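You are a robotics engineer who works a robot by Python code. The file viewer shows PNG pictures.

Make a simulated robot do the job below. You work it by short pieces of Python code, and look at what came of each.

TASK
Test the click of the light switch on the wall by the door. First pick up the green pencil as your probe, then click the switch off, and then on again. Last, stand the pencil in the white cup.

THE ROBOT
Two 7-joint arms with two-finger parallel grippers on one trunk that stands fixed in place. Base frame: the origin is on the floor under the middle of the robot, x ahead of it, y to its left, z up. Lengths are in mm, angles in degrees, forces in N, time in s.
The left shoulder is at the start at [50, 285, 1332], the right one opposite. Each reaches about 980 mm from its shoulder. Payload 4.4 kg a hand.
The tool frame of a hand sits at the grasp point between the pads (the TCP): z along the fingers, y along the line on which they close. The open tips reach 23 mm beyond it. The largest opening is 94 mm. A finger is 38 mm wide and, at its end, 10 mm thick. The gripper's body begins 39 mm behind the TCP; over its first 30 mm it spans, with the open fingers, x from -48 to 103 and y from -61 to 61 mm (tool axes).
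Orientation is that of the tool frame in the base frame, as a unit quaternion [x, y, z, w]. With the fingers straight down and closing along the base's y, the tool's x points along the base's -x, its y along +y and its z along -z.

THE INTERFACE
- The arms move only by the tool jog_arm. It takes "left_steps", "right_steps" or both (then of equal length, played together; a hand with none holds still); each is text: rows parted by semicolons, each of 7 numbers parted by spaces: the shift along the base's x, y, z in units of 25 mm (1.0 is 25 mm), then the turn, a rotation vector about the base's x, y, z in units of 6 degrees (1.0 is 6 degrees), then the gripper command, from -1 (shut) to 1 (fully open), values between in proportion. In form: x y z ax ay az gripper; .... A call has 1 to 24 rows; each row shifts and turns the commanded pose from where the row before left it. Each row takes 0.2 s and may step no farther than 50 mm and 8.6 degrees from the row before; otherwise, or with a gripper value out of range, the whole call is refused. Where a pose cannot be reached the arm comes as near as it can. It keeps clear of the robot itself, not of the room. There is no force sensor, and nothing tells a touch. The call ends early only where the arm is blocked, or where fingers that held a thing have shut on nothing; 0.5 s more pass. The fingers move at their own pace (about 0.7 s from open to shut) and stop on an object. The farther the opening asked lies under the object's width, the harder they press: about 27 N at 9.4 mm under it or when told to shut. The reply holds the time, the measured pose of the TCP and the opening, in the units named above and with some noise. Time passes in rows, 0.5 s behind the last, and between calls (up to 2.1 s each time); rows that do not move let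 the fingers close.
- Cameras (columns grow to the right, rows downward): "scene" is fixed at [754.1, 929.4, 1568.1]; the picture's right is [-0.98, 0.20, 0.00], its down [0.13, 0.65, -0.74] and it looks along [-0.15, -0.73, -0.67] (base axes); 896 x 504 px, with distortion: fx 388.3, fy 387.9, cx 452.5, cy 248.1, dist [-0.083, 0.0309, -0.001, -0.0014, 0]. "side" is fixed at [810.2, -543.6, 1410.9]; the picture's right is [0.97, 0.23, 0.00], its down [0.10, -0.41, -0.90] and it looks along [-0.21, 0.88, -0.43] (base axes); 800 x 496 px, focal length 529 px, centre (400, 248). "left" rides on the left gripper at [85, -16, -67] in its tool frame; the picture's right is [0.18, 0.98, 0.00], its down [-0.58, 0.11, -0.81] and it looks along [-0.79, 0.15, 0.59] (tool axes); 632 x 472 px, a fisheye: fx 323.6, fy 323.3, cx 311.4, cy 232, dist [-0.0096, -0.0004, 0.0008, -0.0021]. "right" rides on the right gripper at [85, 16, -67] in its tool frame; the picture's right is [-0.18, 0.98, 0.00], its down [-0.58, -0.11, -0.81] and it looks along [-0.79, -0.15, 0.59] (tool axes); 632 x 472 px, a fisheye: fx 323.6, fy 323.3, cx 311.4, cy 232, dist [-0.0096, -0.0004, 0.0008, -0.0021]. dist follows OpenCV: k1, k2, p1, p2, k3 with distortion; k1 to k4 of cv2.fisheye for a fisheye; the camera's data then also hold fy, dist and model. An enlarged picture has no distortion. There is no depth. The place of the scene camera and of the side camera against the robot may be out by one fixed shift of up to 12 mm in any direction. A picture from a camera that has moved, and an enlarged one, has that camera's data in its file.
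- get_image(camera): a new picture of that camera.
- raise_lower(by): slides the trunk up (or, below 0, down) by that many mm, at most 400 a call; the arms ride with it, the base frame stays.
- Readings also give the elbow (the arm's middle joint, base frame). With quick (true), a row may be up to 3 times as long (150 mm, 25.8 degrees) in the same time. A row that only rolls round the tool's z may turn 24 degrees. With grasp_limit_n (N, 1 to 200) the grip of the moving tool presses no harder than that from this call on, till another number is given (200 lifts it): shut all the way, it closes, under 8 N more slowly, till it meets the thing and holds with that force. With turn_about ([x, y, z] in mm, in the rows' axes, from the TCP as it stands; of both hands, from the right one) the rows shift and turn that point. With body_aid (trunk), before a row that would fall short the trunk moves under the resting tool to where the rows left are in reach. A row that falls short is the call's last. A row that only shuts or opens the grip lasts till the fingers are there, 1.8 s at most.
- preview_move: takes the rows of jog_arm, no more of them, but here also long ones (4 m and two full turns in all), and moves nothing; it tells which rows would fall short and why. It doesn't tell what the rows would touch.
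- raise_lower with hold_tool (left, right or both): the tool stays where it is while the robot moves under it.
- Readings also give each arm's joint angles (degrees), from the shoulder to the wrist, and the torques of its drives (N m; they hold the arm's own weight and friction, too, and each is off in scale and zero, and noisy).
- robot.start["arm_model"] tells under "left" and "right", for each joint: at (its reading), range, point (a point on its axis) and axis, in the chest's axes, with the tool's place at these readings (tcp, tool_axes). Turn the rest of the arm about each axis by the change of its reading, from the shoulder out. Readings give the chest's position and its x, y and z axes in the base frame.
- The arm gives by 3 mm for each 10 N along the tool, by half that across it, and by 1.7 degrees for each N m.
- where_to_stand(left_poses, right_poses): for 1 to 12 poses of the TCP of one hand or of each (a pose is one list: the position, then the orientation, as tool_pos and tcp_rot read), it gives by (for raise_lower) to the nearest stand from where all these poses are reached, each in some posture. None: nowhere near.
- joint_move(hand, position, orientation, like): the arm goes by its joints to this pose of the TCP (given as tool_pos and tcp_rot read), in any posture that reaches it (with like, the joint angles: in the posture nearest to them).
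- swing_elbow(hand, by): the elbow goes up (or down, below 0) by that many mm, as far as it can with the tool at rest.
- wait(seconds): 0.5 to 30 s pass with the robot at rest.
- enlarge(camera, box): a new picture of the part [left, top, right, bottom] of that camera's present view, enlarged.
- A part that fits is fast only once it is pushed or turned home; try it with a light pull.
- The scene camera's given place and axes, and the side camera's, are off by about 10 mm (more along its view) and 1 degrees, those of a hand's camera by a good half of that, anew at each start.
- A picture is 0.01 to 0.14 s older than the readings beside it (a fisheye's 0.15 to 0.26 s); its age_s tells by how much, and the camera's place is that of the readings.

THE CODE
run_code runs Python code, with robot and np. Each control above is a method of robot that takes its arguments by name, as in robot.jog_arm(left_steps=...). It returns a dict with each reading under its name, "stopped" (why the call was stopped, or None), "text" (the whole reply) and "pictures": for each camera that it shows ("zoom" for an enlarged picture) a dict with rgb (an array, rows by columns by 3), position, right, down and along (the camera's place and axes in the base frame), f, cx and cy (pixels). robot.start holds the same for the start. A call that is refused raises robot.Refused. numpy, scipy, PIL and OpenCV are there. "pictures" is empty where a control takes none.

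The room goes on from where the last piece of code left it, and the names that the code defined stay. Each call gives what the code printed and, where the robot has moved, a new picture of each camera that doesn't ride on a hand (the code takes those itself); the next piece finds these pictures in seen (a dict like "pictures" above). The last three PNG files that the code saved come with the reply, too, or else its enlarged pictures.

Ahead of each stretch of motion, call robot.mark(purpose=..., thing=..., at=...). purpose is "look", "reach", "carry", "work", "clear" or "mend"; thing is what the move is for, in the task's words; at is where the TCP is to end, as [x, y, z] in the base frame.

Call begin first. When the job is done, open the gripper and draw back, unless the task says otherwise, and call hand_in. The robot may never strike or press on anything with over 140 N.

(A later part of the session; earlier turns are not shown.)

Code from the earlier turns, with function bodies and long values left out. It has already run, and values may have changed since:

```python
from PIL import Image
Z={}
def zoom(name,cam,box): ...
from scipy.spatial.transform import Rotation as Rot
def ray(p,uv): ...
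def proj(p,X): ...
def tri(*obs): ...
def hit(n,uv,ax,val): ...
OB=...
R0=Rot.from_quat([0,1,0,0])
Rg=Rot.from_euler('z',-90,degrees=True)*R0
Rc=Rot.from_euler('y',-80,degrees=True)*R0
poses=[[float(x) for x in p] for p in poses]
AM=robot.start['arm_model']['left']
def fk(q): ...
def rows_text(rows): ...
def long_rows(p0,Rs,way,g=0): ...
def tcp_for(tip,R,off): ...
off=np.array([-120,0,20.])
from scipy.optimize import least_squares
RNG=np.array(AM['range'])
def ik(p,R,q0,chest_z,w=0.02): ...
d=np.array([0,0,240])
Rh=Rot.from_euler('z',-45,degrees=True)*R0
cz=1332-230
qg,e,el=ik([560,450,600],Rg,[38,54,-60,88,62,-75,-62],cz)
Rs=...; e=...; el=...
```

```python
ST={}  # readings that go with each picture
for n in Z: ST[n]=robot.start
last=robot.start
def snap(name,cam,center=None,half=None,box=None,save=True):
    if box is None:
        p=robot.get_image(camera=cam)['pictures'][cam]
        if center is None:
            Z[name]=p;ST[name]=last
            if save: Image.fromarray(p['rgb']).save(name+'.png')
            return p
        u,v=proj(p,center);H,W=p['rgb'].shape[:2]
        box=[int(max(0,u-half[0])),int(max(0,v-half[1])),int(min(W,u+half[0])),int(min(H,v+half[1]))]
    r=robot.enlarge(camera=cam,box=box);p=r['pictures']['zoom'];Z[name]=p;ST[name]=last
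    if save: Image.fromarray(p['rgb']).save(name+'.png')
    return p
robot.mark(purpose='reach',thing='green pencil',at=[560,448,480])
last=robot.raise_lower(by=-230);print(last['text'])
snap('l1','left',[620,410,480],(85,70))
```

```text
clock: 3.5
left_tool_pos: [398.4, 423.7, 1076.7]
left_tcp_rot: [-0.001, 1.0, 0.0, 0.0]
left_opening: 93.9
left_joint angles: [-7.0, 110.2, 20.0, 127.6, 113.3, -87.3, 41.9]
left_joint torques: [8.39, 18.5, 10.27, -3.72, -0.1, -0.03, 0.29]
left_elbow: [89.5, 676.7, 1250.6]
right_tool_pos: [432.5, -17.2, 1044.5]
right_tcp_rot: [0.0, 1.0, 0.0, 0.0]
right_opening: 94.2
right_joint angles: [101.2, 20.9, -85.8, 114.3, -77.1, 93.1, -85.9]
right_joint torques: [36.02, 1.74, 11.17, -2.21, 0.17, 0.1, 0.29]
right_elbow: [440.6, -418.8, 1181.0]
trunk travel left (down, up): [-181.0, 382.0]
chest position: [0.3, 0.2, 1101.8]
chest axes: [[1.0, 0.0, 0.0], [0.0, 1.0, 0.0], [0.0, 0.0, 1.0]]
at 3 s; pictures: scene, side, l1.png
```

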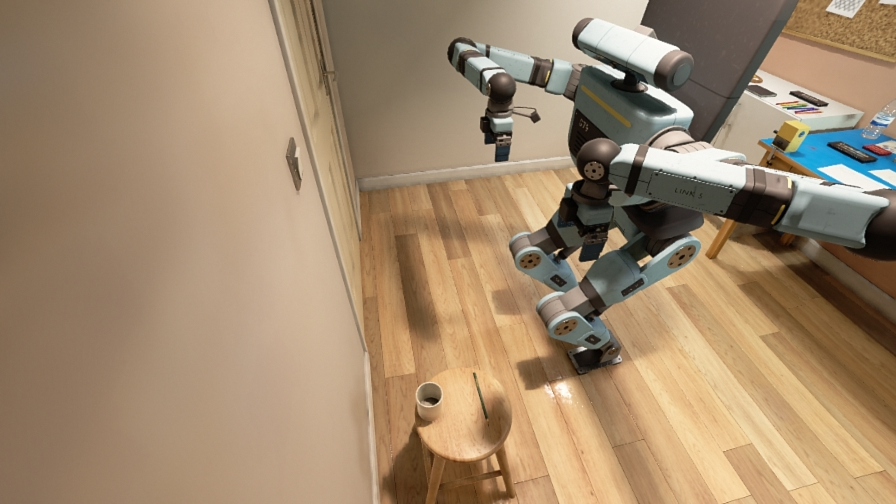

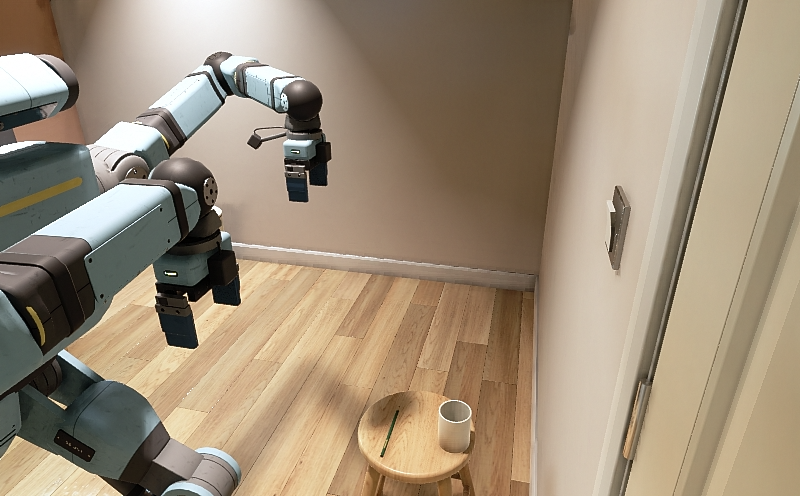

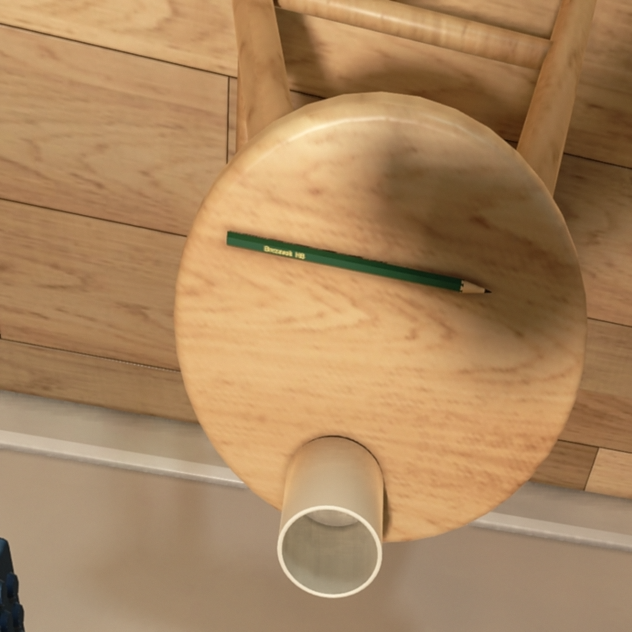

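```python
OB['blunt'].append(('l1',(227,238)));OB['tip'].append(('l1',(492,291.5)));OB['cup'].append(('l1',(329.5,551.5)))
snap('sd_lf1','side',last['left_tool_pos'],(66,41),save=False)
snap('sc_lf1','scene',last['left_tool_pos'],(74,42),save=False)
last=robot.joint_move(hand='left',position=[560,448,590],orientation=[float(x) for x in Rg.as_quat()],like=[float(x) for x in qg]);print(last['text'])
snap('l2','left')
snap('sd2','side',[600,430,510],(80,50))
snap('sc2','scene',[600,430,510],(80,45));
```

```text
clock: 6.5
left_tool_pos: [559.6, 447.7, 589.6]
left_tcp_rot: [0.707, 0.707, 0.002, 0.0]
left_opening: 93.9
left_joint angles: [35.6, 51.9, -59.4, 83.3, 60.3, -71.8, -62.8]
left_joint torques: [17.32, 14.81, 11.19, 4.86, -0.13, 0.0, 0.3]
left_elbow: [217.6, 606.6, 883.1]
right_tool_pos: [432.3, -17.0, 1044.6]
right_tcp_rot: [0.0, 1.0, 0.0, 0.0]
right_opening: 94.2
right_joint angles: [101.2, 20.9, -85.8, 114.3, -77.0, 93.1, -85.9]
right_joint torques: [36.73, 1.49, 11.19, -2.57, 0.28, 0.14, 0.27]
right_elbow: [440.6, -418.8, 1181.0]
trunk travel left (down, up): [-181.0, 382.0]
chest position: [0.3, 0.2, 1101.6]
chest axes: [[1.0, -0.0001, 0.0], [0.0001, 1.0, 0.0], [0.0, 0.0, 1.0]]
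at 6 s; pictures: scene, side, l2.png, sd2.png, sc2.png
```

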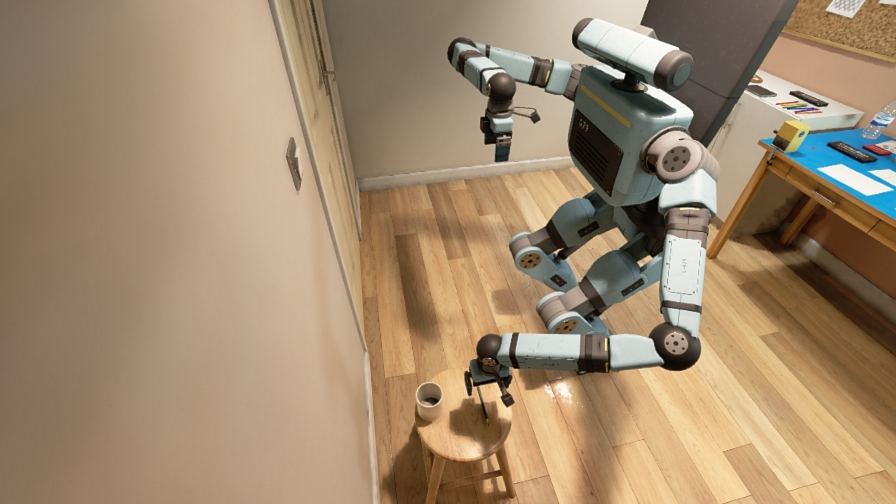

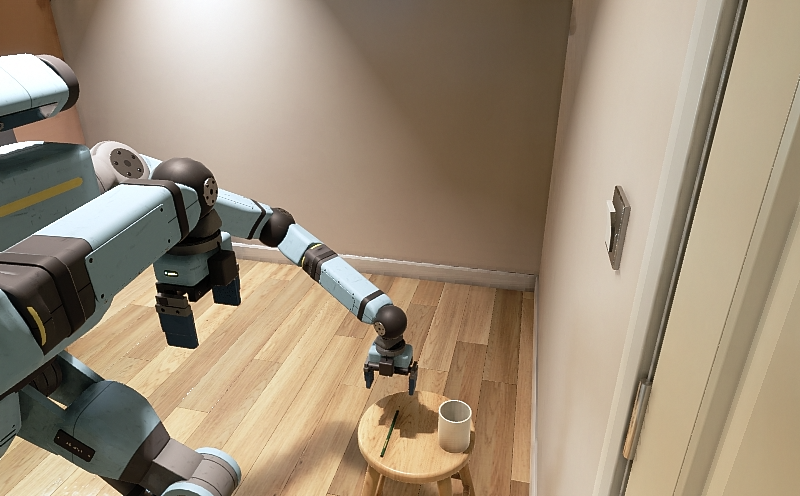

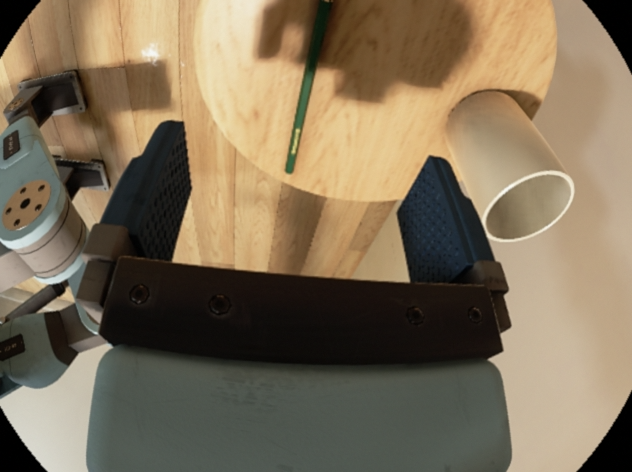

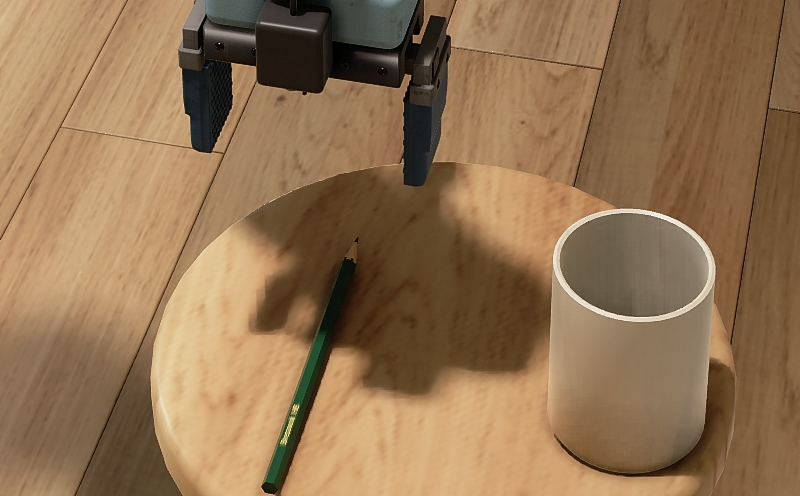

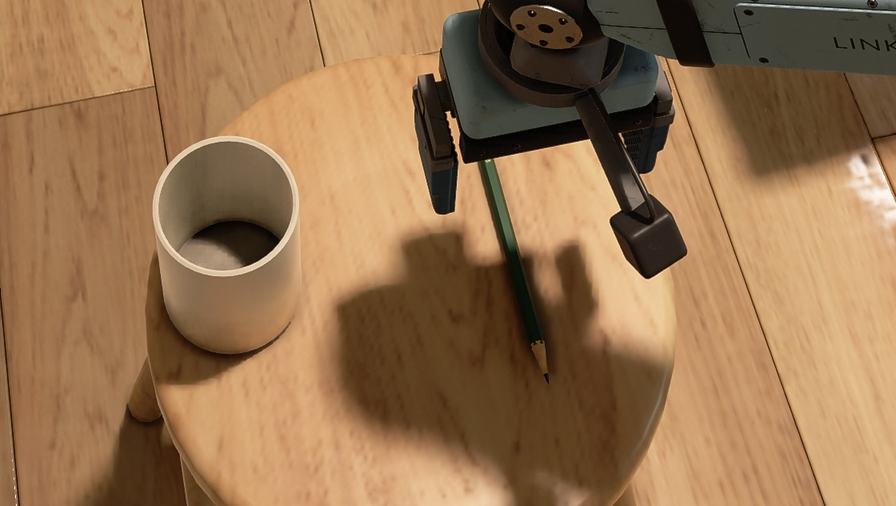

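```python
snap('l2p','left',box=[215,0,405,190]);snap('l2c','left',box=[385,80,585,260]);snap('l2f','left',box=[110,100,230,220]);
```

```text
at 6 s; pictures: l2p.png, l2c.png, l2f.png
```

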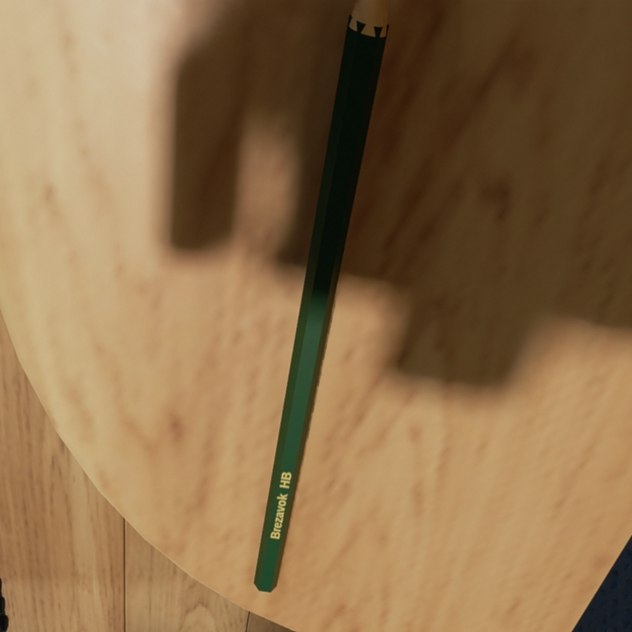

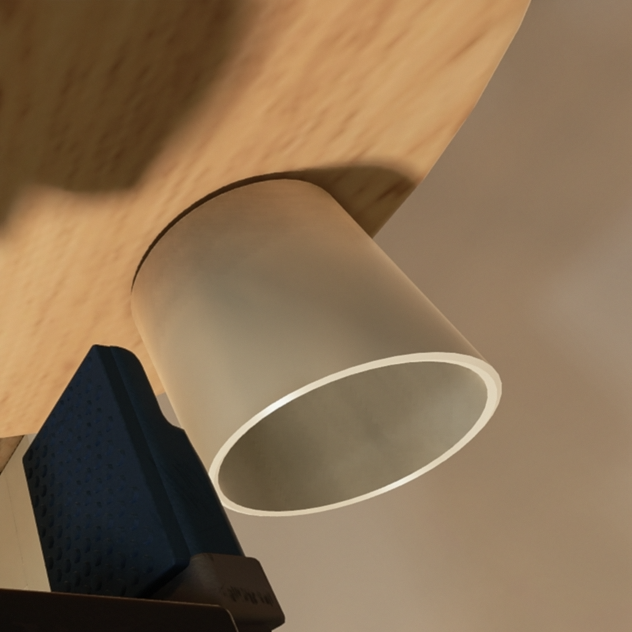

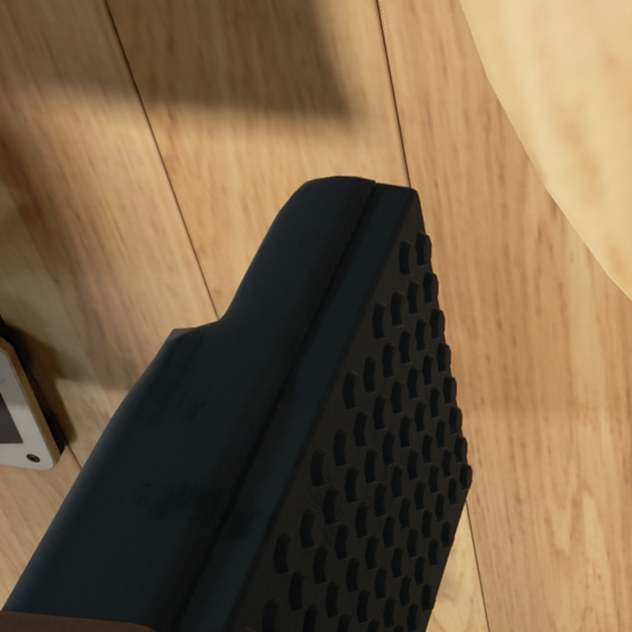

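```python
def tool(st,h='left'): return np.array(st[h+'_tool_pos']),Rot.from_quat(st[h+'_tcp_rot'])
def corners(st,h='left'):
    t,R=tool(st,h);o=st[h+'_opening']/2
    return {(sx,sy,k):t+R.apply([19*sx,sy*(o+10*k),23]) for sx in(-1,1) for sy in(-1,1) for k in (0,1)}
for n in ['sd_lf1','sc_lf1']:
    Image.fromarray(Z[n]['rgb']).save(n+'.png')
for n in ['sd_lf','sc_f','sd_lf1','sc_lf1','sd2','sc2','l2f','l2c']:
    print(n,{k:tuple(np.round(proj(Z[n],X)).astype(int).tolist()) for k,X in corners(ST[n]).items()})
for n in ['sd_rf','sc_f']:
    print(n,{k:tuple(np.round(proj(Z[n],X)).astype(int).tolist()) for k,X in corners(ST[n],'right').items()})
```

```text
sd_lf {(-1, -1, 0): (439, 412), (-1, -1, 1): (423, 417), (-1, 1, 0): (571, 367), (-1, 1, 1): (584, 363), (1, -1, 0): (299, 407), (1, -1, 1): (283, 413), (1, 1, 0): (442, 363), (1, 1, 1): (456, 359)}
sc_f {(-1, -1, 0): (462, 396), (-1, -1, 1): (454, 388), (-1, 1, 0): (555, 486), (-1, 1, 1): (567, 496), (1, -1, 0): (531, 390), (1, -1, 1): (521, 381), (1, 1, 0): (631, 477), (1, 1, 1): (643, 488)}
sd_lf1 {(-1, -1, 0): (412, 368), (-1, -1, 1): (400, 378), (-1, 1, 0): (511, 279), (-1, 1, 1): (520, 271), (1, -1, 0): (303, 359), (1, -1, 1): (291, 369), (1, 1, 0): (409, 271), (1, 1, 1): (420, 263)}
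sc_lf1 {(-1, -1, 0): (317, 227), (-1, -1, 1): (305, 209), (-1, 1, 0): (435, 413), (-1, 1, 1): (449, 435), (1, -1, 0): (418, 213), (1, -1, 1): (406, 195), (1, 1, 0): (545, 396), (1, 1, 1): (560, 417)}
sd2 {(-1, -1, 0): (230, 135), (-1, -1, 1): (211, 132), (-1, 1, 0): (419, 165), (-1, 1, 1): (439, 168), (1, -1, 0): (251, 86), (1, -1, 1): (232, 83), (1, 1, 0): (435, 114), (1, 1, 1): (455, 117)}
sc2 {(-1, -1, 0): (613, 161), (-1, -1, 1): (632, 157), (-1, 1, 0): (437, 195), (-1, 1, 1): (418, 199), (1, -1, 0): (635, 230), (1, -1, 1): (654, 226), (1, 1, 0): (454, 266), (1, 1, 1): (435, 270)}
l2f {(-1, -1, 0): (493, 504), (-1, -1, 1): (396, 492), (-1, 1, 0): (1308, 603), (-1, 1, 1): (1386, 613), (1, -1, 0): (442, 196), (1, -1, 1): (315, 176), (1, 1, 0): (1476, 358), (1, 1, 1): (1572, 373)}
l2c {(-1, -1, 0): (-359, 424), (-1, -1, 1): (-406, 419), (-1, 1, 0): (39, 473), (-1, 1, 1): (77, 477), (1, -1, 0): (-384, 274), (1, -1, 1): (-446, 265), (1, 1, 0): (121, 353), (1, 1, 1): (168, 361)}
sd_rf {(-1, -1, 0): (489, 431), (-1, -1, 1): (459, 445), (-1, 1, 0): (731, 322), (-1, 1, 1): (754, 312), (1, -1, 0): (327, 419), (1, -1, 1): (295, 432), (1, 1, 0): (587, 313), (1, 1, 1): (611, 303)}
sc_f {(-1, -1, 0): (157, 190), (-1, -1, 1): (153, 186), (-1, 1, 0): (192, 231), (-1, 1, 1): (196, 236), (1, -1, 0): (204, 187), (1, -1, 1): (200, 183), (1, 1, 0): (243, 227), (1, 1, 1): (247, 232)}
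at 6 s; pictures: sd_lf1.png, sc_lf1.png
```

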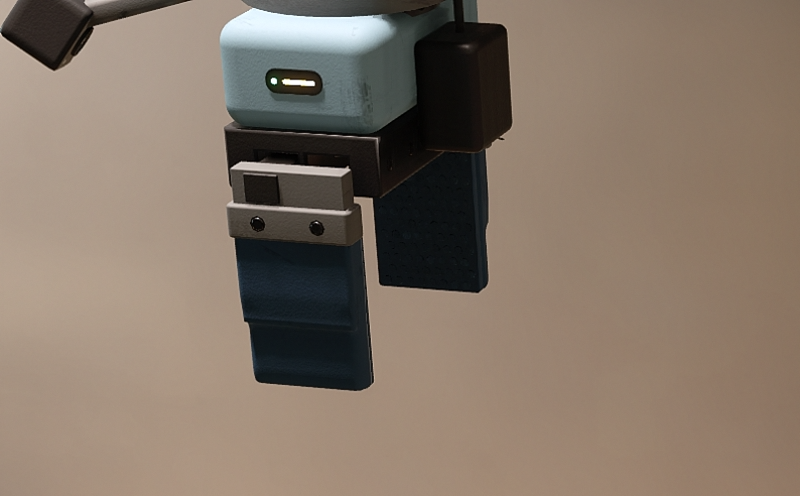

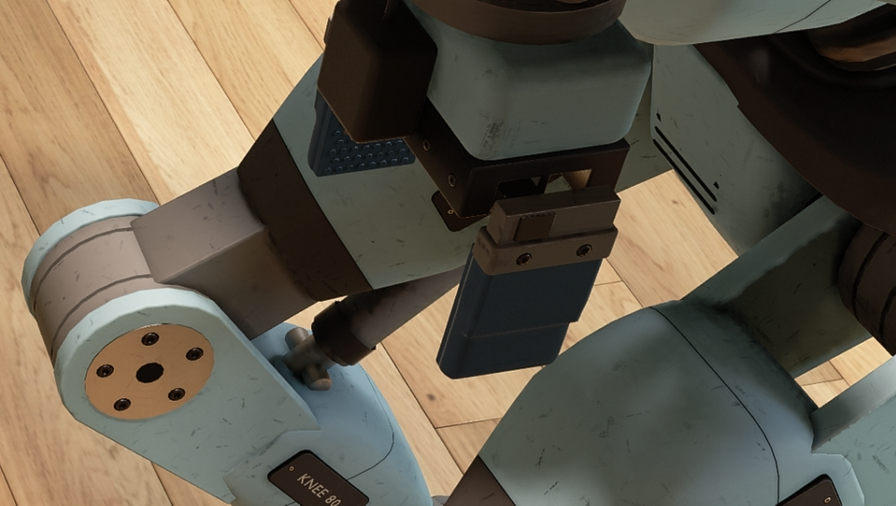

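```python
FC=[('sd_lf','left',{(-1,-1,0):(397,421),(1,-1,1):(241,422),(1,1,0):(408,375),(-1,1,0):(537,378)}),
('sd_rf','right',{(-1,-1,0):(421,441),(1,-1,1):(230,441),(1,1,0):(537,322),(-1,1,0):(679,331)}),
('sd_lf1','left',{(-1,-1,0):(374,383),(1,-1,1):(255,383),(1,1,0):(380,285),(-1,1,0):(479,293)}),
('sd2','left',{(-1,-1,0):(211,153),(-1,-1,1):(192,150),(1,-1,0):(232,104),(-1,1,0):(403,184),(-1,1,1):(423,187)}),
('sc_f','left',{(-1,-1,0):(460,372),(1,-1,0):(527,365),(-1,1,1):(566,471),(1,1,1):(640,463)}),
('sc_f','right',{(-1,-1,0):(156,168),(-1,1,1):(195,214),(1,1,1):(245,210)}),
('sc_lf1','left',{(-1,-1,0):(317,176),(1,-1,0):(415,163),(-1,1,1):(449,380),(1,1,1):(557,363)}),
('sc2','left',{(1,1,0):(454,212),(1,1,1):(436,215),(1,-1,1):(652,171)}),
('l2f','left',{(1,-1,0):(424,190),(-1,-1,0):(474,492)}),
('l2c','left',{(1,1,0):(91,344),(-1,1,0):(21,459)}),
('right0','right',{(1,-1,0):(181,163),(-1,-1,0):(217,221),(1,1,0):(440,123),(-1,1,0):(432,191)})]
OB['blunt'].append(('l2p',(264.5,587)))
OB['cone']=[('l2p',(367.5,30)),('l1',(461,286.5)),('l_stool',(394,182)),('sd2',(349.5,260)),('sc2',(537,342)),('r_stool',(378,137))]
RIM={'l2c':[(211,480),(265,517),(502,388),(435,352),(350,367),(380,495)],
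'sd2':[(552,262),(716,270),(630,208),(638,322)],'sc2':[(153,208),(299,205),(228,136),(224,276)],
'l1':[(277,548),(382,555),(329,505),(331,598)],'l_stool':[(189,487),(307,492),(247,431),(249,550)]}
CAMS=['scene','side','left','right']
def camof(n): return 'scene' if n.startswith('sc') else 'side' if n.startswith('sd') else 'left' if n.startswith('l') else 'right'
def corr(p,c):
    B=np.array([p['right'],p['down'],p['along']]).T
    q=dict(p);q['position']=np.array(p['position'])+B@c[:3];B2=B@Rot.from_rotvec(np.radians(c[3:6])).as_matrix()
    q['right'],q['down'],q['along']=B2.T;return q
def rres(p,uv,X):
    o,d=ray(p,uv);v=X-o;e=v-d*(v@d);a=np.cross(d,p['down']);a/=np.linalg.norm(a);b=np.cross(d,a)
    return np.array([e@a,e@b]),v@d
TP={}  # points fixed in the left tool
def solve(verbose=True):
    keys=[k for k in OB if k!='cup'];tk=list(TP)
    hp=sorted({id(ST[n]) for k in keys for n,_ in OB[k] if camof(n)=='left'})
    x0=np.r_[np.zeros(24),712,414,552,38,np.concatenate([tri(*OB[k])[0] for k in keys]),np.zeros(3*len(tk))]
    def f(x,det=False):
        C={c:x[6*i:6*i+6] for i,c in enumerate(CAMS)};r=[];D=[]
        P={n:corr(Z[n],C[camof(n)]) for n in Z}
        for c in CAMS:
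            s=(12,1) if c in('scene','side') else (5,.6)
            r+=list(C[c][:3]/s[0])+list(C[c][3:]/s[1])
        for n,h,d in FC:
            K=corners(ST[n],h)
            for k,uv in d.items():
                e,_=rres(P[n],uv,K[k]);r+=list(e/0.9);D.append((n,k,e))
        for i,k in enumerate(keys):
            for n,uv in OB[k]:
                e,L=rres(P[n],uv,x[28+3*i:31+3*i]);s=0.5 if n[0]=='s' else np.hypot(.6,L*.0015);r+=list(e/s);D.append((n,k,e))
        j=28+3*len(keys)
        for i,k in enumerate(tk):
            for n,uv in TP[k]:
                t,R=tool(ST[n]);e,L=rres(P[n],uv,t+R.apply(x[j+3*i:j+3*i+3]));r+=list(e/.6);D.append((n,k,e))
        for n,us in RIM.items():
            for uv in us:
                X=hit(P[n],uv,2,x[26]);e=np.linalg.norm(X[:2]-x[24:26])-x[27];r.append(e/(0.7 if n[0]=='s' else 1.5));D.append((n,'rim',round(e,2)))
        return D if det else np.array(r)
    s=least_squares(f,x0);x=s.x;sd=np.sqrt(np.diag(np.linalg.inv(s.jac.T@s.jac)))
    global CC,PT
    CC={c:x[6*i:6*i+6] for i,c in enumerate(CAMS)};PT={k:x[28+3*i:31+3*i] for i,k in enumerate(keys+tk)};PT['cup']=x[24:27]
    for c in CAMS: print(c,CC[c])
    for i,k in enumerate(keys+tk): print(k,PT[k],sd[28+3*i:31+3*i])
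    print('cup',x[24:28],sd[24:28],'rms',np.sqrt(np.mean(s.fun**2)))
    if verbose:
        for d in f(x,True):
            if np.max(np.abs(d[2]))>1.0: print(d)
def cam(n): return corr(Z[n],CC[camof(n)])
solve()
print(np.linalg.norm(PT['tip']-PT['blunt']),np.linalg.norm(PT['cone']-PT['blunt']))
print('width',hit(cam('l2p'),(346,40),2,PT['cone'][2]),hit(cam('l2p'),(386,46),2,PT['cone'][2]))
```

```text
scene [-10.25   6.   -11.16  -0.78   0.53   0.2 ]
side [ 9.88 -0.43  8.94  0.26 -0.06  0.07]
left [ 3.22  2.93 -5.02  0.09  0.12  0.37]
right [-1.33  1.01  0.56 -0.15 -0.12  0.24]
blunt [563.77 339.64 452.05] [0.45 0.51 0.69]
tip [563.81 513.47 451.73] [0.47 0.55 0.79]
cone [564.49 493.27 454.32] [0.43 0.48 0.76]
cup [718.71 426.58 543.03  38.02] [0.44 0.5  0.54 0.21] rms 0.6237977759827237
('sd_lf', (1, 1, 0), array([1.22, 0.27]))
('sd_lf1', (-1, -1, 0), array([-1.86,  0.34]))
('sd_lf1', (-1, 1, 0), array([-1.12,  0.12]))
('sc_f', (-1, -1, 0), array([-1.02, -0.13]))
('sc_f', (1, -1, 0), array([-1.04, -0.37]))
('sc_lf1', (-1, 1, 1), array([1.  , 0.08]))
('sc_lf1', (1, 1, 1), array([1.  , 0.13]))
('sc2', (1, 1, 0), array([-1.27,  0.1 ]))
('right0', (-1, 1, 0), array([ 0.32, -1.63]))
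('l_stool', 'blunt', array([-0.23,  2.15]))
('r_stool', 'blunt', array([-1.17, -0.08]))
('l_stool', 'tip', array([-0.19,  1.3 ]))
('l1', 'tip', array([ 0.75, -1.47]))
('l1', 'cone', array([-0.22, -2.43]))
('l2c', 'rim', np.float64(-1.65))
('l1', 'rim', np.float64(1.69))
('l1', 'rim', np.float64(-1.34))
('l_stool', 'rim', np.float64(-1.77))
('l_stool', 'rim', np.float64(2.11))
173.82176449725887 153.6438879450915
width [560.87 490.93 454.32] [569.   491.46 454.32]
at 6 s; pictures: none, as the robot has not moved
```

```python
def ease(n): 
    s=np.linspace(0,1,n+1);return (1-np.cos(np.pi*s))/2
def seg(p0,Ra,p1,Rb,n,g0,g1=None,s=None):
    g1=g0 if g1 is None else g1;s=ease(n) if s is None else np.array(s)
    dp=(np.array(p1,float)-p0)/25;dr=np.degrees((Rb*Ra.inv()).as_rotvec())/6
    return [[*(dp*(s[i+1]-s[i])),*(dr*(s[i+1]-s[i])),g1 if g0==g1 else g0+(g1-g0)*(i+1)/n] for i in range(len(s)-1)]
def jog(rows,**k):
    global last
    last=robot.jog_arm(left_steps=rows_text(rows),**k)
    print('stopped:',last['stopped']);print('\n'.join(l for l in last['text'].split('\n') if not l.startswith(('right','chest axes','trunk'))));return last
G=lambda mm:mm/47-1
t,R=tool(last)
robot.mark(purpose='reach',thing='green pencil',at=[564,465,472])
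jog(seg(t,R,[564,465,497],Rg,6,G(32)))
snap('l3','left');snap('l3p','left',box=[225,130,405,310]);snap('sd3','side',[564,430,470],(64,40));
```

```text
stopped: None
clock: 8.0
left_tool_pos: [563.5, 466.3, 497.5]
left_tcp_rot: [0.709, 0.706, 0.0, 0.001]
left_opening: 32.5
left_joint angles: [33.0, 45.1, -60.4, 68.2, 59.2, -63.4, -70.1]
left_joint torques: [18.02, 14.53, 9.59, 4.46, -0.15, -0.09, 0.31]
left_elbow: [226.6, 572.0, 847.6]
left joints allow a turn about the tool's z of: [100.0, -280.0]
chest position: [0.2, 0.2, 1101.6]
at 8 s; pictures: scene, side, l3.png, l3p.png, sd3.png
```

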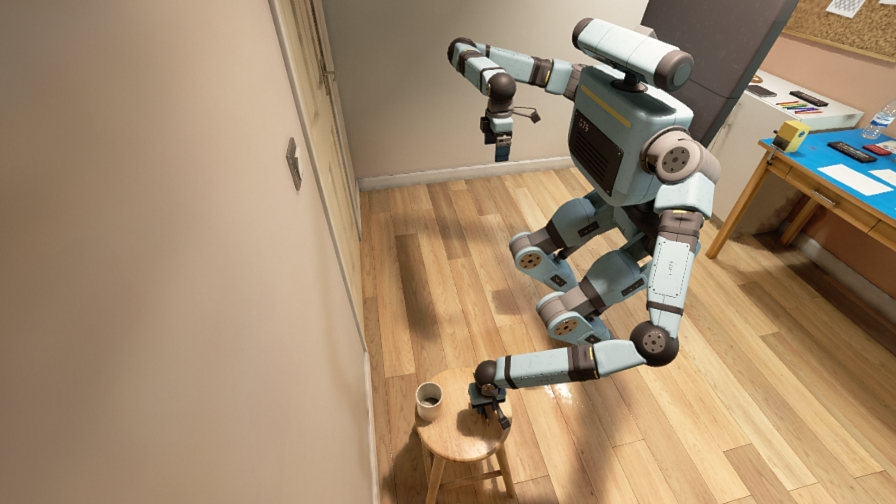

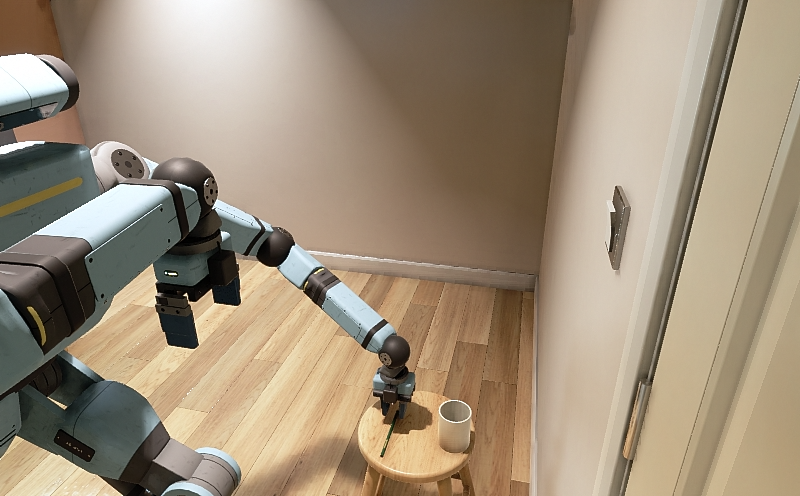

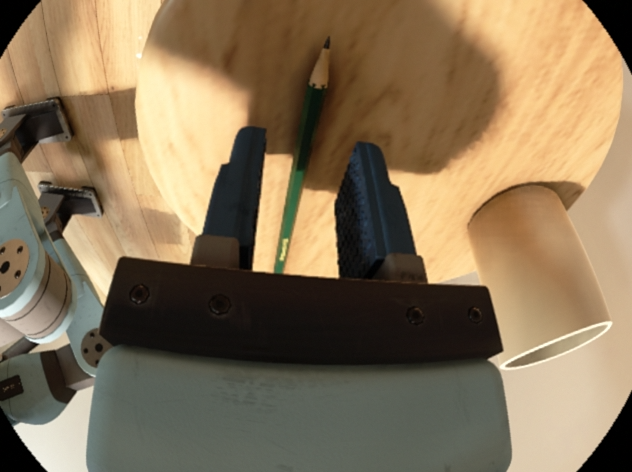

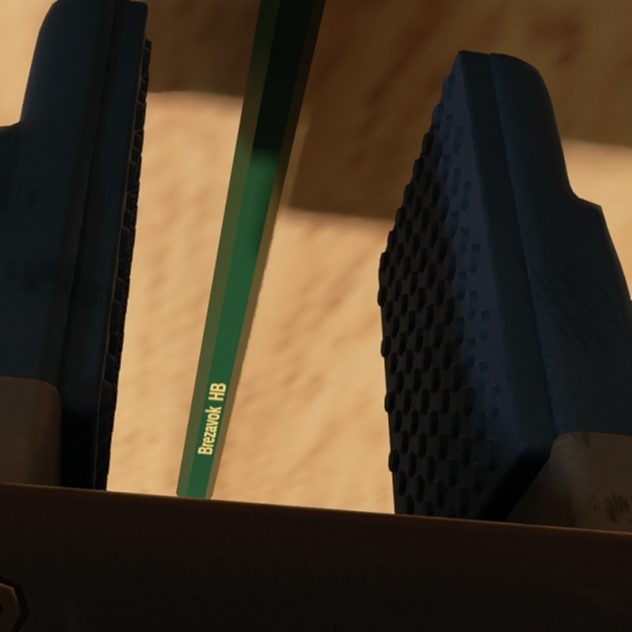

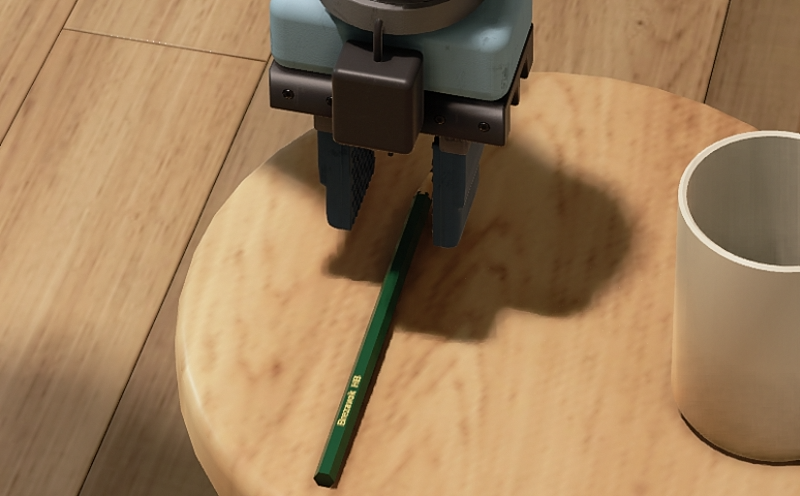

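```python
FC+=[('sd3','left',{(-1,-1,0):(351,231),(-1,-1,1):(327,227),(-1,1,0):(432,245),(-1,1,1):(457,249)}),
('l3p','left',{(1,1,0):(454,50),(-1,1,0):(376,256),(1,-1,0):(153,2)})]
OB['tip'].append(('l3',(329,36)));OB['cone'].append(('l3',(318,87)))
OB['blunt'].append(('sd3',(324,480)))
OB['HB']=[('l3p',(219.5,382)),('l2p',(287,472)),('sd3',(357.5,376)),('l1',(305,256)),('l_stool',(222,146.5)),('r_stool',(239.5,172))]
RIM['l3']=[(498,368),(612,323)]
del RIM['l3']
solve()
print(np.linalg.norm(PT['tip']-PT['blunt']))
print('width',hit(cam('l3p'),(245,90),2,PT['tip'][2]),hit(cam('l3p'),(304,98),2,PT['tip'][2]))
```

```text
scene [-10.37   5.87 -11.25  -0.79   0.54   0.2 ]
side [ 8.91 -0.31  9.91  0.28 -0.01  0.05]
left [ 2.64  2.53 -5.87  0.    0.16  0.46]
right [-1.38  1.02  0.55 -0.15 -0.11  0.28]
blunt [563.85 340.19 452.54] [0.38 0.43 0.56]
tip [564.18 514.03 452.45] [0.39 0.45 0.68]
cone [564.59 493.64 455.17] [0.36 0.42 0.64]
HB [564.13 390.03 455.75] [0.41 0.51 0.58]
cup [718.72 427.06 543.55  38.02] [0.4  0.46 0.48 0.21] rms 0.6930594541666
('sd_lf', (1, 1, 0), array([1.19, 0.33]))
('sd_lf1', (-1, -1, 0), array([-1.8 ,  0.17]))
('sd_lf1', (-1, 1, 0), array([-1.05, -0.07]))
('sc_f', (-1, -1, 0), array([-1.03, -0.15]))
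('sc_f', (1, -1, 0), array([-1.05, -0.4 ]))
('sc_lf1', (-1, 1, 1), array([1.01, 0.11]))
('sc_lf1', (1, 1, 1), array([1.02, 0.15]))
('sc2', (1, 1, 0), array([-1.27,  0.23]))
('right0', (-1, 1, 0), array([ 0.33, -1.59]))
('l3p', (1, 1, 0), array([-0.02,  1.64]))
('l3p', (-1, 1, 0), array([ 0.59, -1.33]))
('l3p', (1, -1, 0), array([0.42, 1.41]))
('l_stool', 'blunt', array([0.15, 2.29]))
('r_stool', 'blunt', array([-1.26, -0.05]))
('l1', 'blunt', array([-0.4 , -1.08]))
('l_stool', 'tip', array([0.18, 1.29]))
('l1', 'tip', array([ 0.76, -1.81]))
('l1', 'cone', array([-0.11, -2.57]))
('l1', 'HB', array([-0.09, -1.41]))
('l_stool', 'HB', array([-0.24,  2.08]))
('l2c', 'rim', np.float64(-1.84))
('l1', 'rim', np.float64(1.76))
('l1', 'rim', np.float64(-1.33))
('l_stool', 'rim', np.float64(-2.0))
('l_stool', 'rim', np.float64(2.4))
173.83968931501556
width [560.77 455.75 452.45] [569.07 455.76 452.45]
at 8 s; pictures: none, as the robot has not moved
```

```python
t,R=tool(last)
rows=seg(t,R,[564.3,466,472.2],Rg,4,G(32),G(20))+[[0,0,0,0,0,0,-1]]
jog(rows)
snap('l4','left');snap('l4p','left',box=[240,30,400,190]);snap('sd4','side',[564,430,460],(64,40));
```

```text
stopped: None
clock: 9.6
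left_tool_pos: [565.2, 464.8, 472.0]
left_tcp_rot: [0.707, 0.707, -0.001, 0.0]
left_opening: 6.8
left_joint angles: [32.7, 42.5, -60.5, 63.4, 59.0, -61.2, -71.9]
left_joint torques: [18.19, 13.96, 9.18, 4.54, -0.09, -0.08, 0.31]
left_elbow: [232.0, 557.1, 835.7]
left joints allow a turn about the tool's z of: [100.0, -310.0]
chest position: [0.3, 0.2, 1101.6]
at 10 s; pictures: scene, side, l4.png, l4p.png, sd4.png
```

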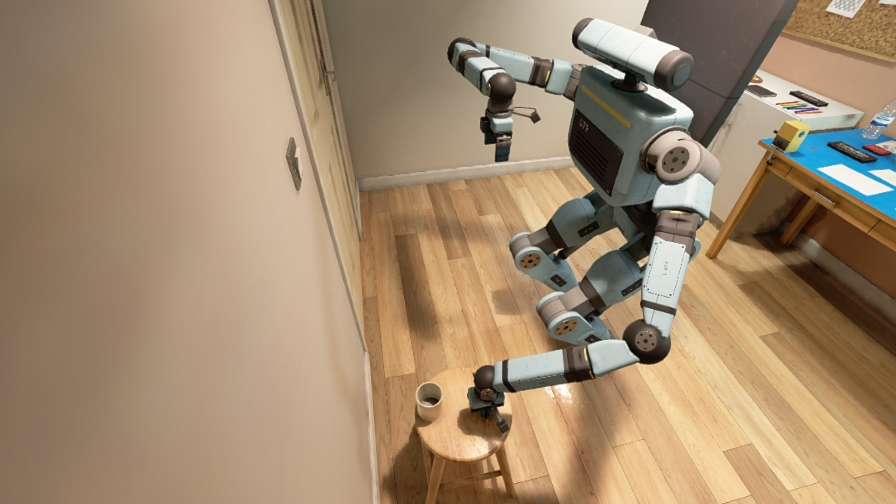

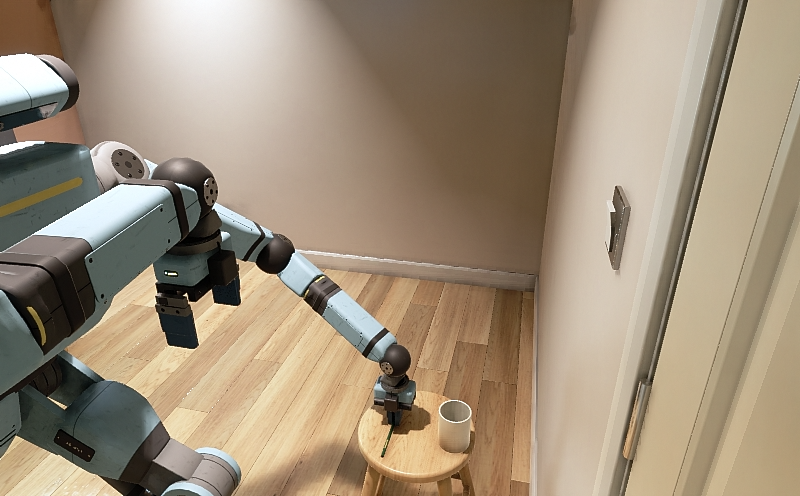

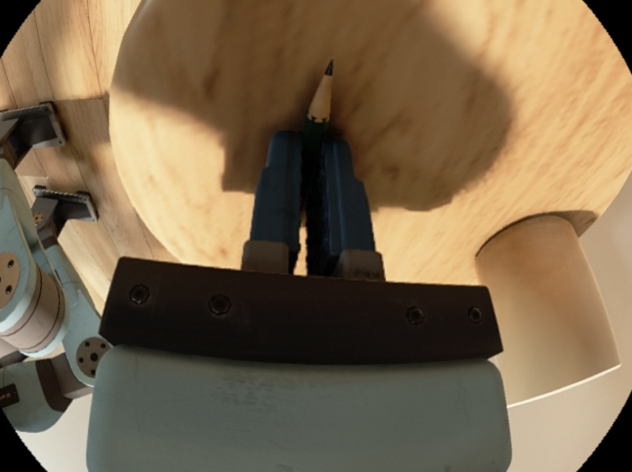

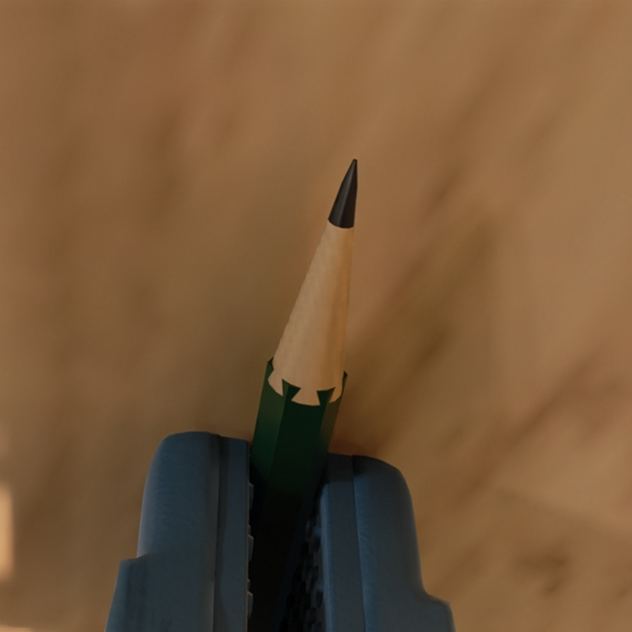

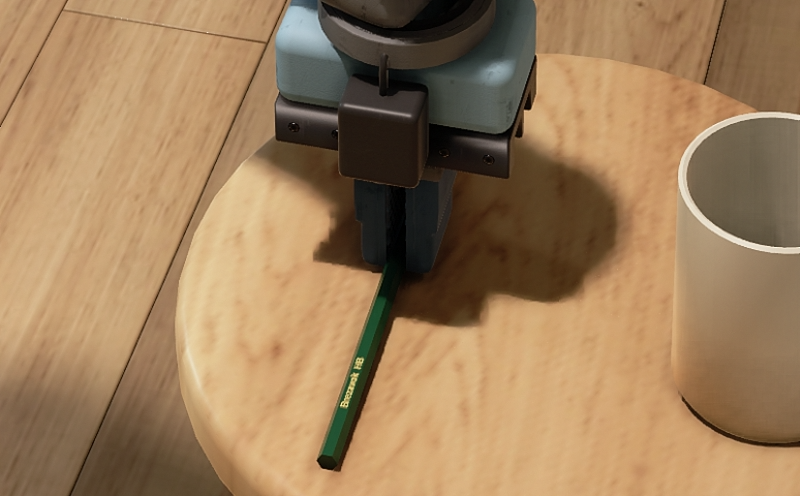

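```python
from PIL import ImageDraw
def crop(n,box,k=3,marks=(),out=None,gamma=1):
    a=(255*(Z[n]['rgb']/255.)**gamma).astype(np.uint8)
    im=Image.fromarray(a).crop(box);im=im.resize((im.width*k,im.height*k),Image.BICUBIC);d=ImageDraw.Draw(im)
    for x in range((box[0]//20+1)*20,box[2],20): d.line([((x-box[0]+.5)*k,0),((x-box[0]+.5)*k,8)],fill='blue');d.text(((x-box[0])*k-6,10),str(x),fill='blue')
    for y in range((box[1]//20+1)*20,box[3],20): d.line([(0,(y-box[1]+.5)*k),(8,(y-box[1]+.5)*k)],fill='blue');d.text((10,(y-box[1])*k-4),str(y),fill='blue')
    for X in marks:
        u,v=(proj(cam(n),X)-box[:2]+.5)*k;d.ellipse([u-2,v-2,u+2,v+2],outline='red')
    im.save(out or n+'_c.png')
crop('sd_sw',(310,30,510,460),2);crop('sc_sw',(350,70,550,460),2)
A,B=cam('sc_sw'),cam('sd_sw')
print('rock top +y',tri((A,(468,219)),(B,(360,121))))
print('rock top -y',tri((A,(480,153)),(B,(379,175))))
print('rock top back +y',tri((A,(448,217)),(B,(383,120))))
print('rock top back -y',tri((A,(459,153)),(B,(402,174))))
print('plate top +y',tri((A,(411,211)),(B,(404,51))))
print('plate top -y',tri((A,(436,87)),(B,(443,151))))
yp=tri((A,(468,219)),(B,(360,121)))[0][1];ym=tri((A,(480,153)),(B,(379,175)))[0][1]
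for uv in [(379,175),(382,272),(370,364),(386,362)]:print('sd',hit(B,uv,1,ym))
for uv in [(468,219),(477,297),(493,368),(480,368)]:print('sc',hit(A,uv,1,yp))
t,R=tool(last);print('blunt in tool',R.inv().apply(hit(cam('sd4'),(327,462),2,452.5)-t), R.inv().apply(hit(cam('l4p'),(355,158),2,452.5)-t))
print({c:seen[c]['rgb'].mean() for c in seen})
```

```text
rock top +y (array([ 929.62,  173.41, 1168.97]), [0.9, 0.9])
rock top -y (array([ 929.46,  129.66, 1169.09]), [0.6, 0.6])
rock top back +y (array([ 935.46,  172.78, 1169.98]), [0.9, 0.9])
rock top back -y (array([ 935.47,  130.12, 1169.86]), [1.0, 1.0])
plate top +y (array([ 941.05,  193.29, 1183.93]), [0.7, 0.7])
plate top -y (array([ 940.65,  110.51, 1183.91]), [0.9, 0.9])
sd [ 928.89  129.66 1168.85]
sd [ 933.98  129.66 1141.44]
sd [ 935.19  129.66 1114.21]
sd [ 939.16  129.66 1115.24]
sc [ 930.42  173.41 1169.32]
sc [ 934.78  173.41 1141.81]
sc [ 936.54  173.41 1115.36]
sc [ 940.51  173.41 1115.88]
blunt in tool [-124.68   -0.01   19.68] [50.91 -0.98 19.43]
{'scene': np.float64(136.4907850292895), 'side': np.float64(141.15743615591398)}
at 10 s; pictures: sd_sw_c.png, sc_sw_c.png
```

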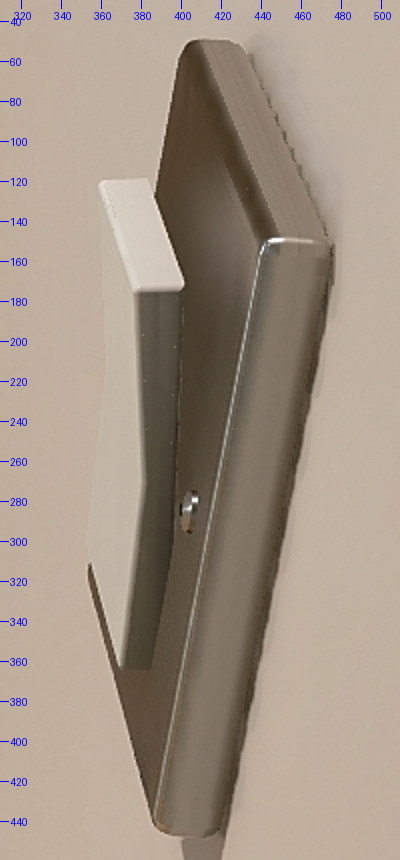

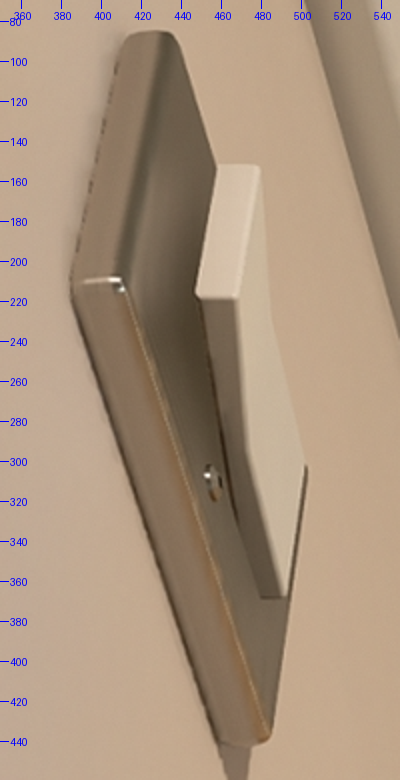

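```python
off=np.array([-124.7,0,19.7])
Rs=Rot.from_euler('x',-45,degrees=True)*Rot.from_euler('y',-8,degrees=True)*R0
def trap(n,a=3,b=3):
    v=np.minimum(1,np.minimum((np.arange(n)+.6)/(a+.5),(n-np.arange(n)-.4)/(b+.5)));return np.r_[0,np.cumsum(v)]/v.sum()
def bez(P,Ra,Rb,n,g,r0=0,r1=1,a=3,b=3):
    P=np.array(P,float);u=np.linspace(0,1,400)[:,None]
    C=(1-u)**3*P[0]+3*(1-u)**2*u*P[1]+3*(1-u)*u**2*P[2]+u**3*P[3]
    L=np.r_[0,np.cumsum(np.linalg.norm(np.diff(C,axis=0),axis=1))];s=trap(n,a,b)
    X=np.array([np.interp(s*L[-1],L,C[:,i]) for i in range(3)]).T
    w=np.clip((s-r0)/(r1-r0),0,1);rv=(Rb*Ra.inv()).as_rotvec()
    RR=[Rot.from_rotvec(rv*x)*Ra for x in w]
    rows=long_rows(X[0],Ra,list(zip(X[1:],RR[1:])),g);A=np.array(rows)
    print('max step',np.linalg.norm(A[:,:3],axis=1).max()*25,np.linalg.norm(A[:,3:6],axis=1).max()*6)
    return rows,X,RR
t,R=tool(last)
pre=tcp_for([905,151.5,1160],Rs,off);print(pre,Rs.apply([-1,0,0]))
rows,X,RR=bez([t,t+[0,0,300],pre+[-130,30,-60],pre],R,Rs,24,-1,0.08,0.97)
for x,r in zip(X,RR):print(np.round(x),np.round(x+r.apply(off)))
print(robot.preview_move(left_steps=rows_text(rows))['text'])
print(robot.preview_move(left_steps=rows_text(long_rows(t,R,list(zip(X[2::2],RR[2::2]))+[(tcp_for([940,151.5,1160],Rs,off),Rs),(tcp_for([940,151.5,1123],Rs,off),Rs),([700,420,730],Rc),([700,420,585],Rc)],-1)))['text'])
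```

```text
[ 778.77  153.02 1161.52] [0.99 0.1  0.1 ]
max step 39.423375458305216 5.494103288860017
[565. 465. 472.] [565. 340. 452.]
[565. 465. 479.] [565. 340. 459.]
[565. 464. 497.] [565. 339. 477.]
[566. 462. 526.] [566. 337. 506.]
[568. 456. 565.] [575. 331. 549.]
[570. 449. 604.] [587. 324. 592.]
[574. 439. 642.] [601. 316. 634.]
[578. 427. 679.] [615. 306. 675.]
[583. 414. 716.] [630. 296. 716.]
[588. 399. 752.] [645. 286. 755.]
[595. 383. 787.] [661. 275. 793.]
[602. 366. 822.] [677. 265. 830.]
[610. 348. 856.] [693. 254. 866.]
[619. 330. 890.] [709. 243. 901.]
[628. 310. 923.] [726. 232. 934.]
[639. 291. 956.] [743. 221. 967.]
[651. 271. 987.] [761. 210. 998.]
[ 664.  250. 1018.] [ 779.  199. 1028.]
[ 678.  230. 1049.] [ 798.  189. 1057.]
[ 695.  209. 1078.] [ 817.  179. 1084.]
[ 714.  190. 1106.] [ 839.  170. 1110.]
[ 738.  171. 1132.] [ 863.  162. 1133.]
[ 758.  160. 1150.] [ 884.  158. 1148.]
[ 773.  155. 1159.] [ 899.  153. 1157.]
[ 779.  153. 1162.] [ 905.  152. 1160.]
every row is in reach
every row is in reach
at 10 s; pictures: scene, side
```

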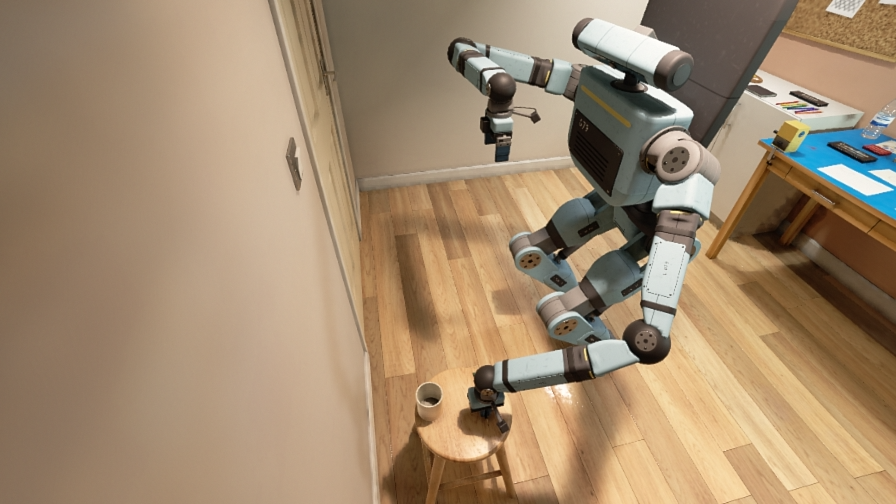

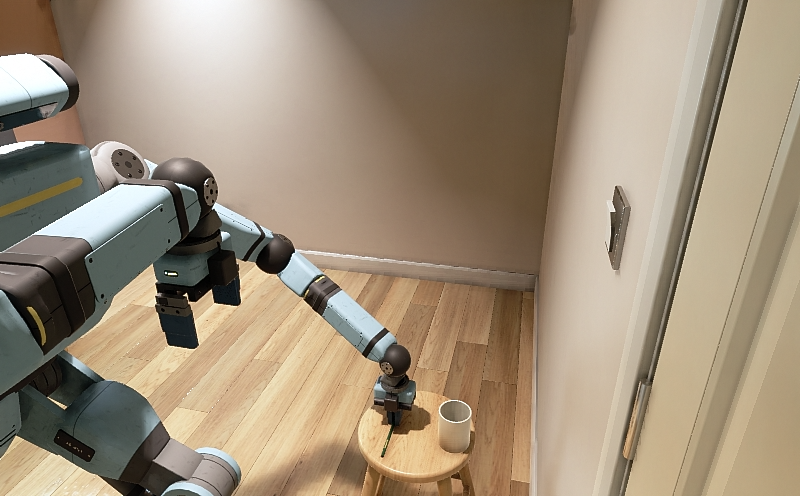

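```python
robot.mark(purpose='carry',thing='green pencil',at=[float(x) for x in pre])
jog(rows)
snap('l5p','left',box=[240,30,400,190]);snap('sd5','side',[880,151,1150],(110,68));snap('sc5','scene',[880,151,1150],(74,42));
t,R=tool(last);print(t+R.apply(off),proj(cam('sd5'),t+R.apply(off)),proj(cam('sc5'),t+R.apply(off)))
```

```text
stopped: None
clock: 14.9
left_tool_pos: [779.5, 154.3, 1163.1]
left_tcp_rot: [-0.029, 0.921, -0.384, 0.062]
left_opening: 6.8
left_joint angles: [81.7, 18.5, -40.1, 60.4, 89.0, -91.8, 42.1]
left_joint torques: [31.12, 1.03, 9.05, 5.17, 0.46, 0.47, 0.22]
left_elbow: [452.0, 405.9, 1058.5]
left joints allow a turn about the tool's z of: [210.0, -130.0]
chest position: [0.3, 0.3, 1101.7]
[ 905.72  153.04 1160.82] [464.01 233.54] [390.71 200.92]
at 15 s; pictures: scene, side, l5p.png, sd5.png, sc5.png
```

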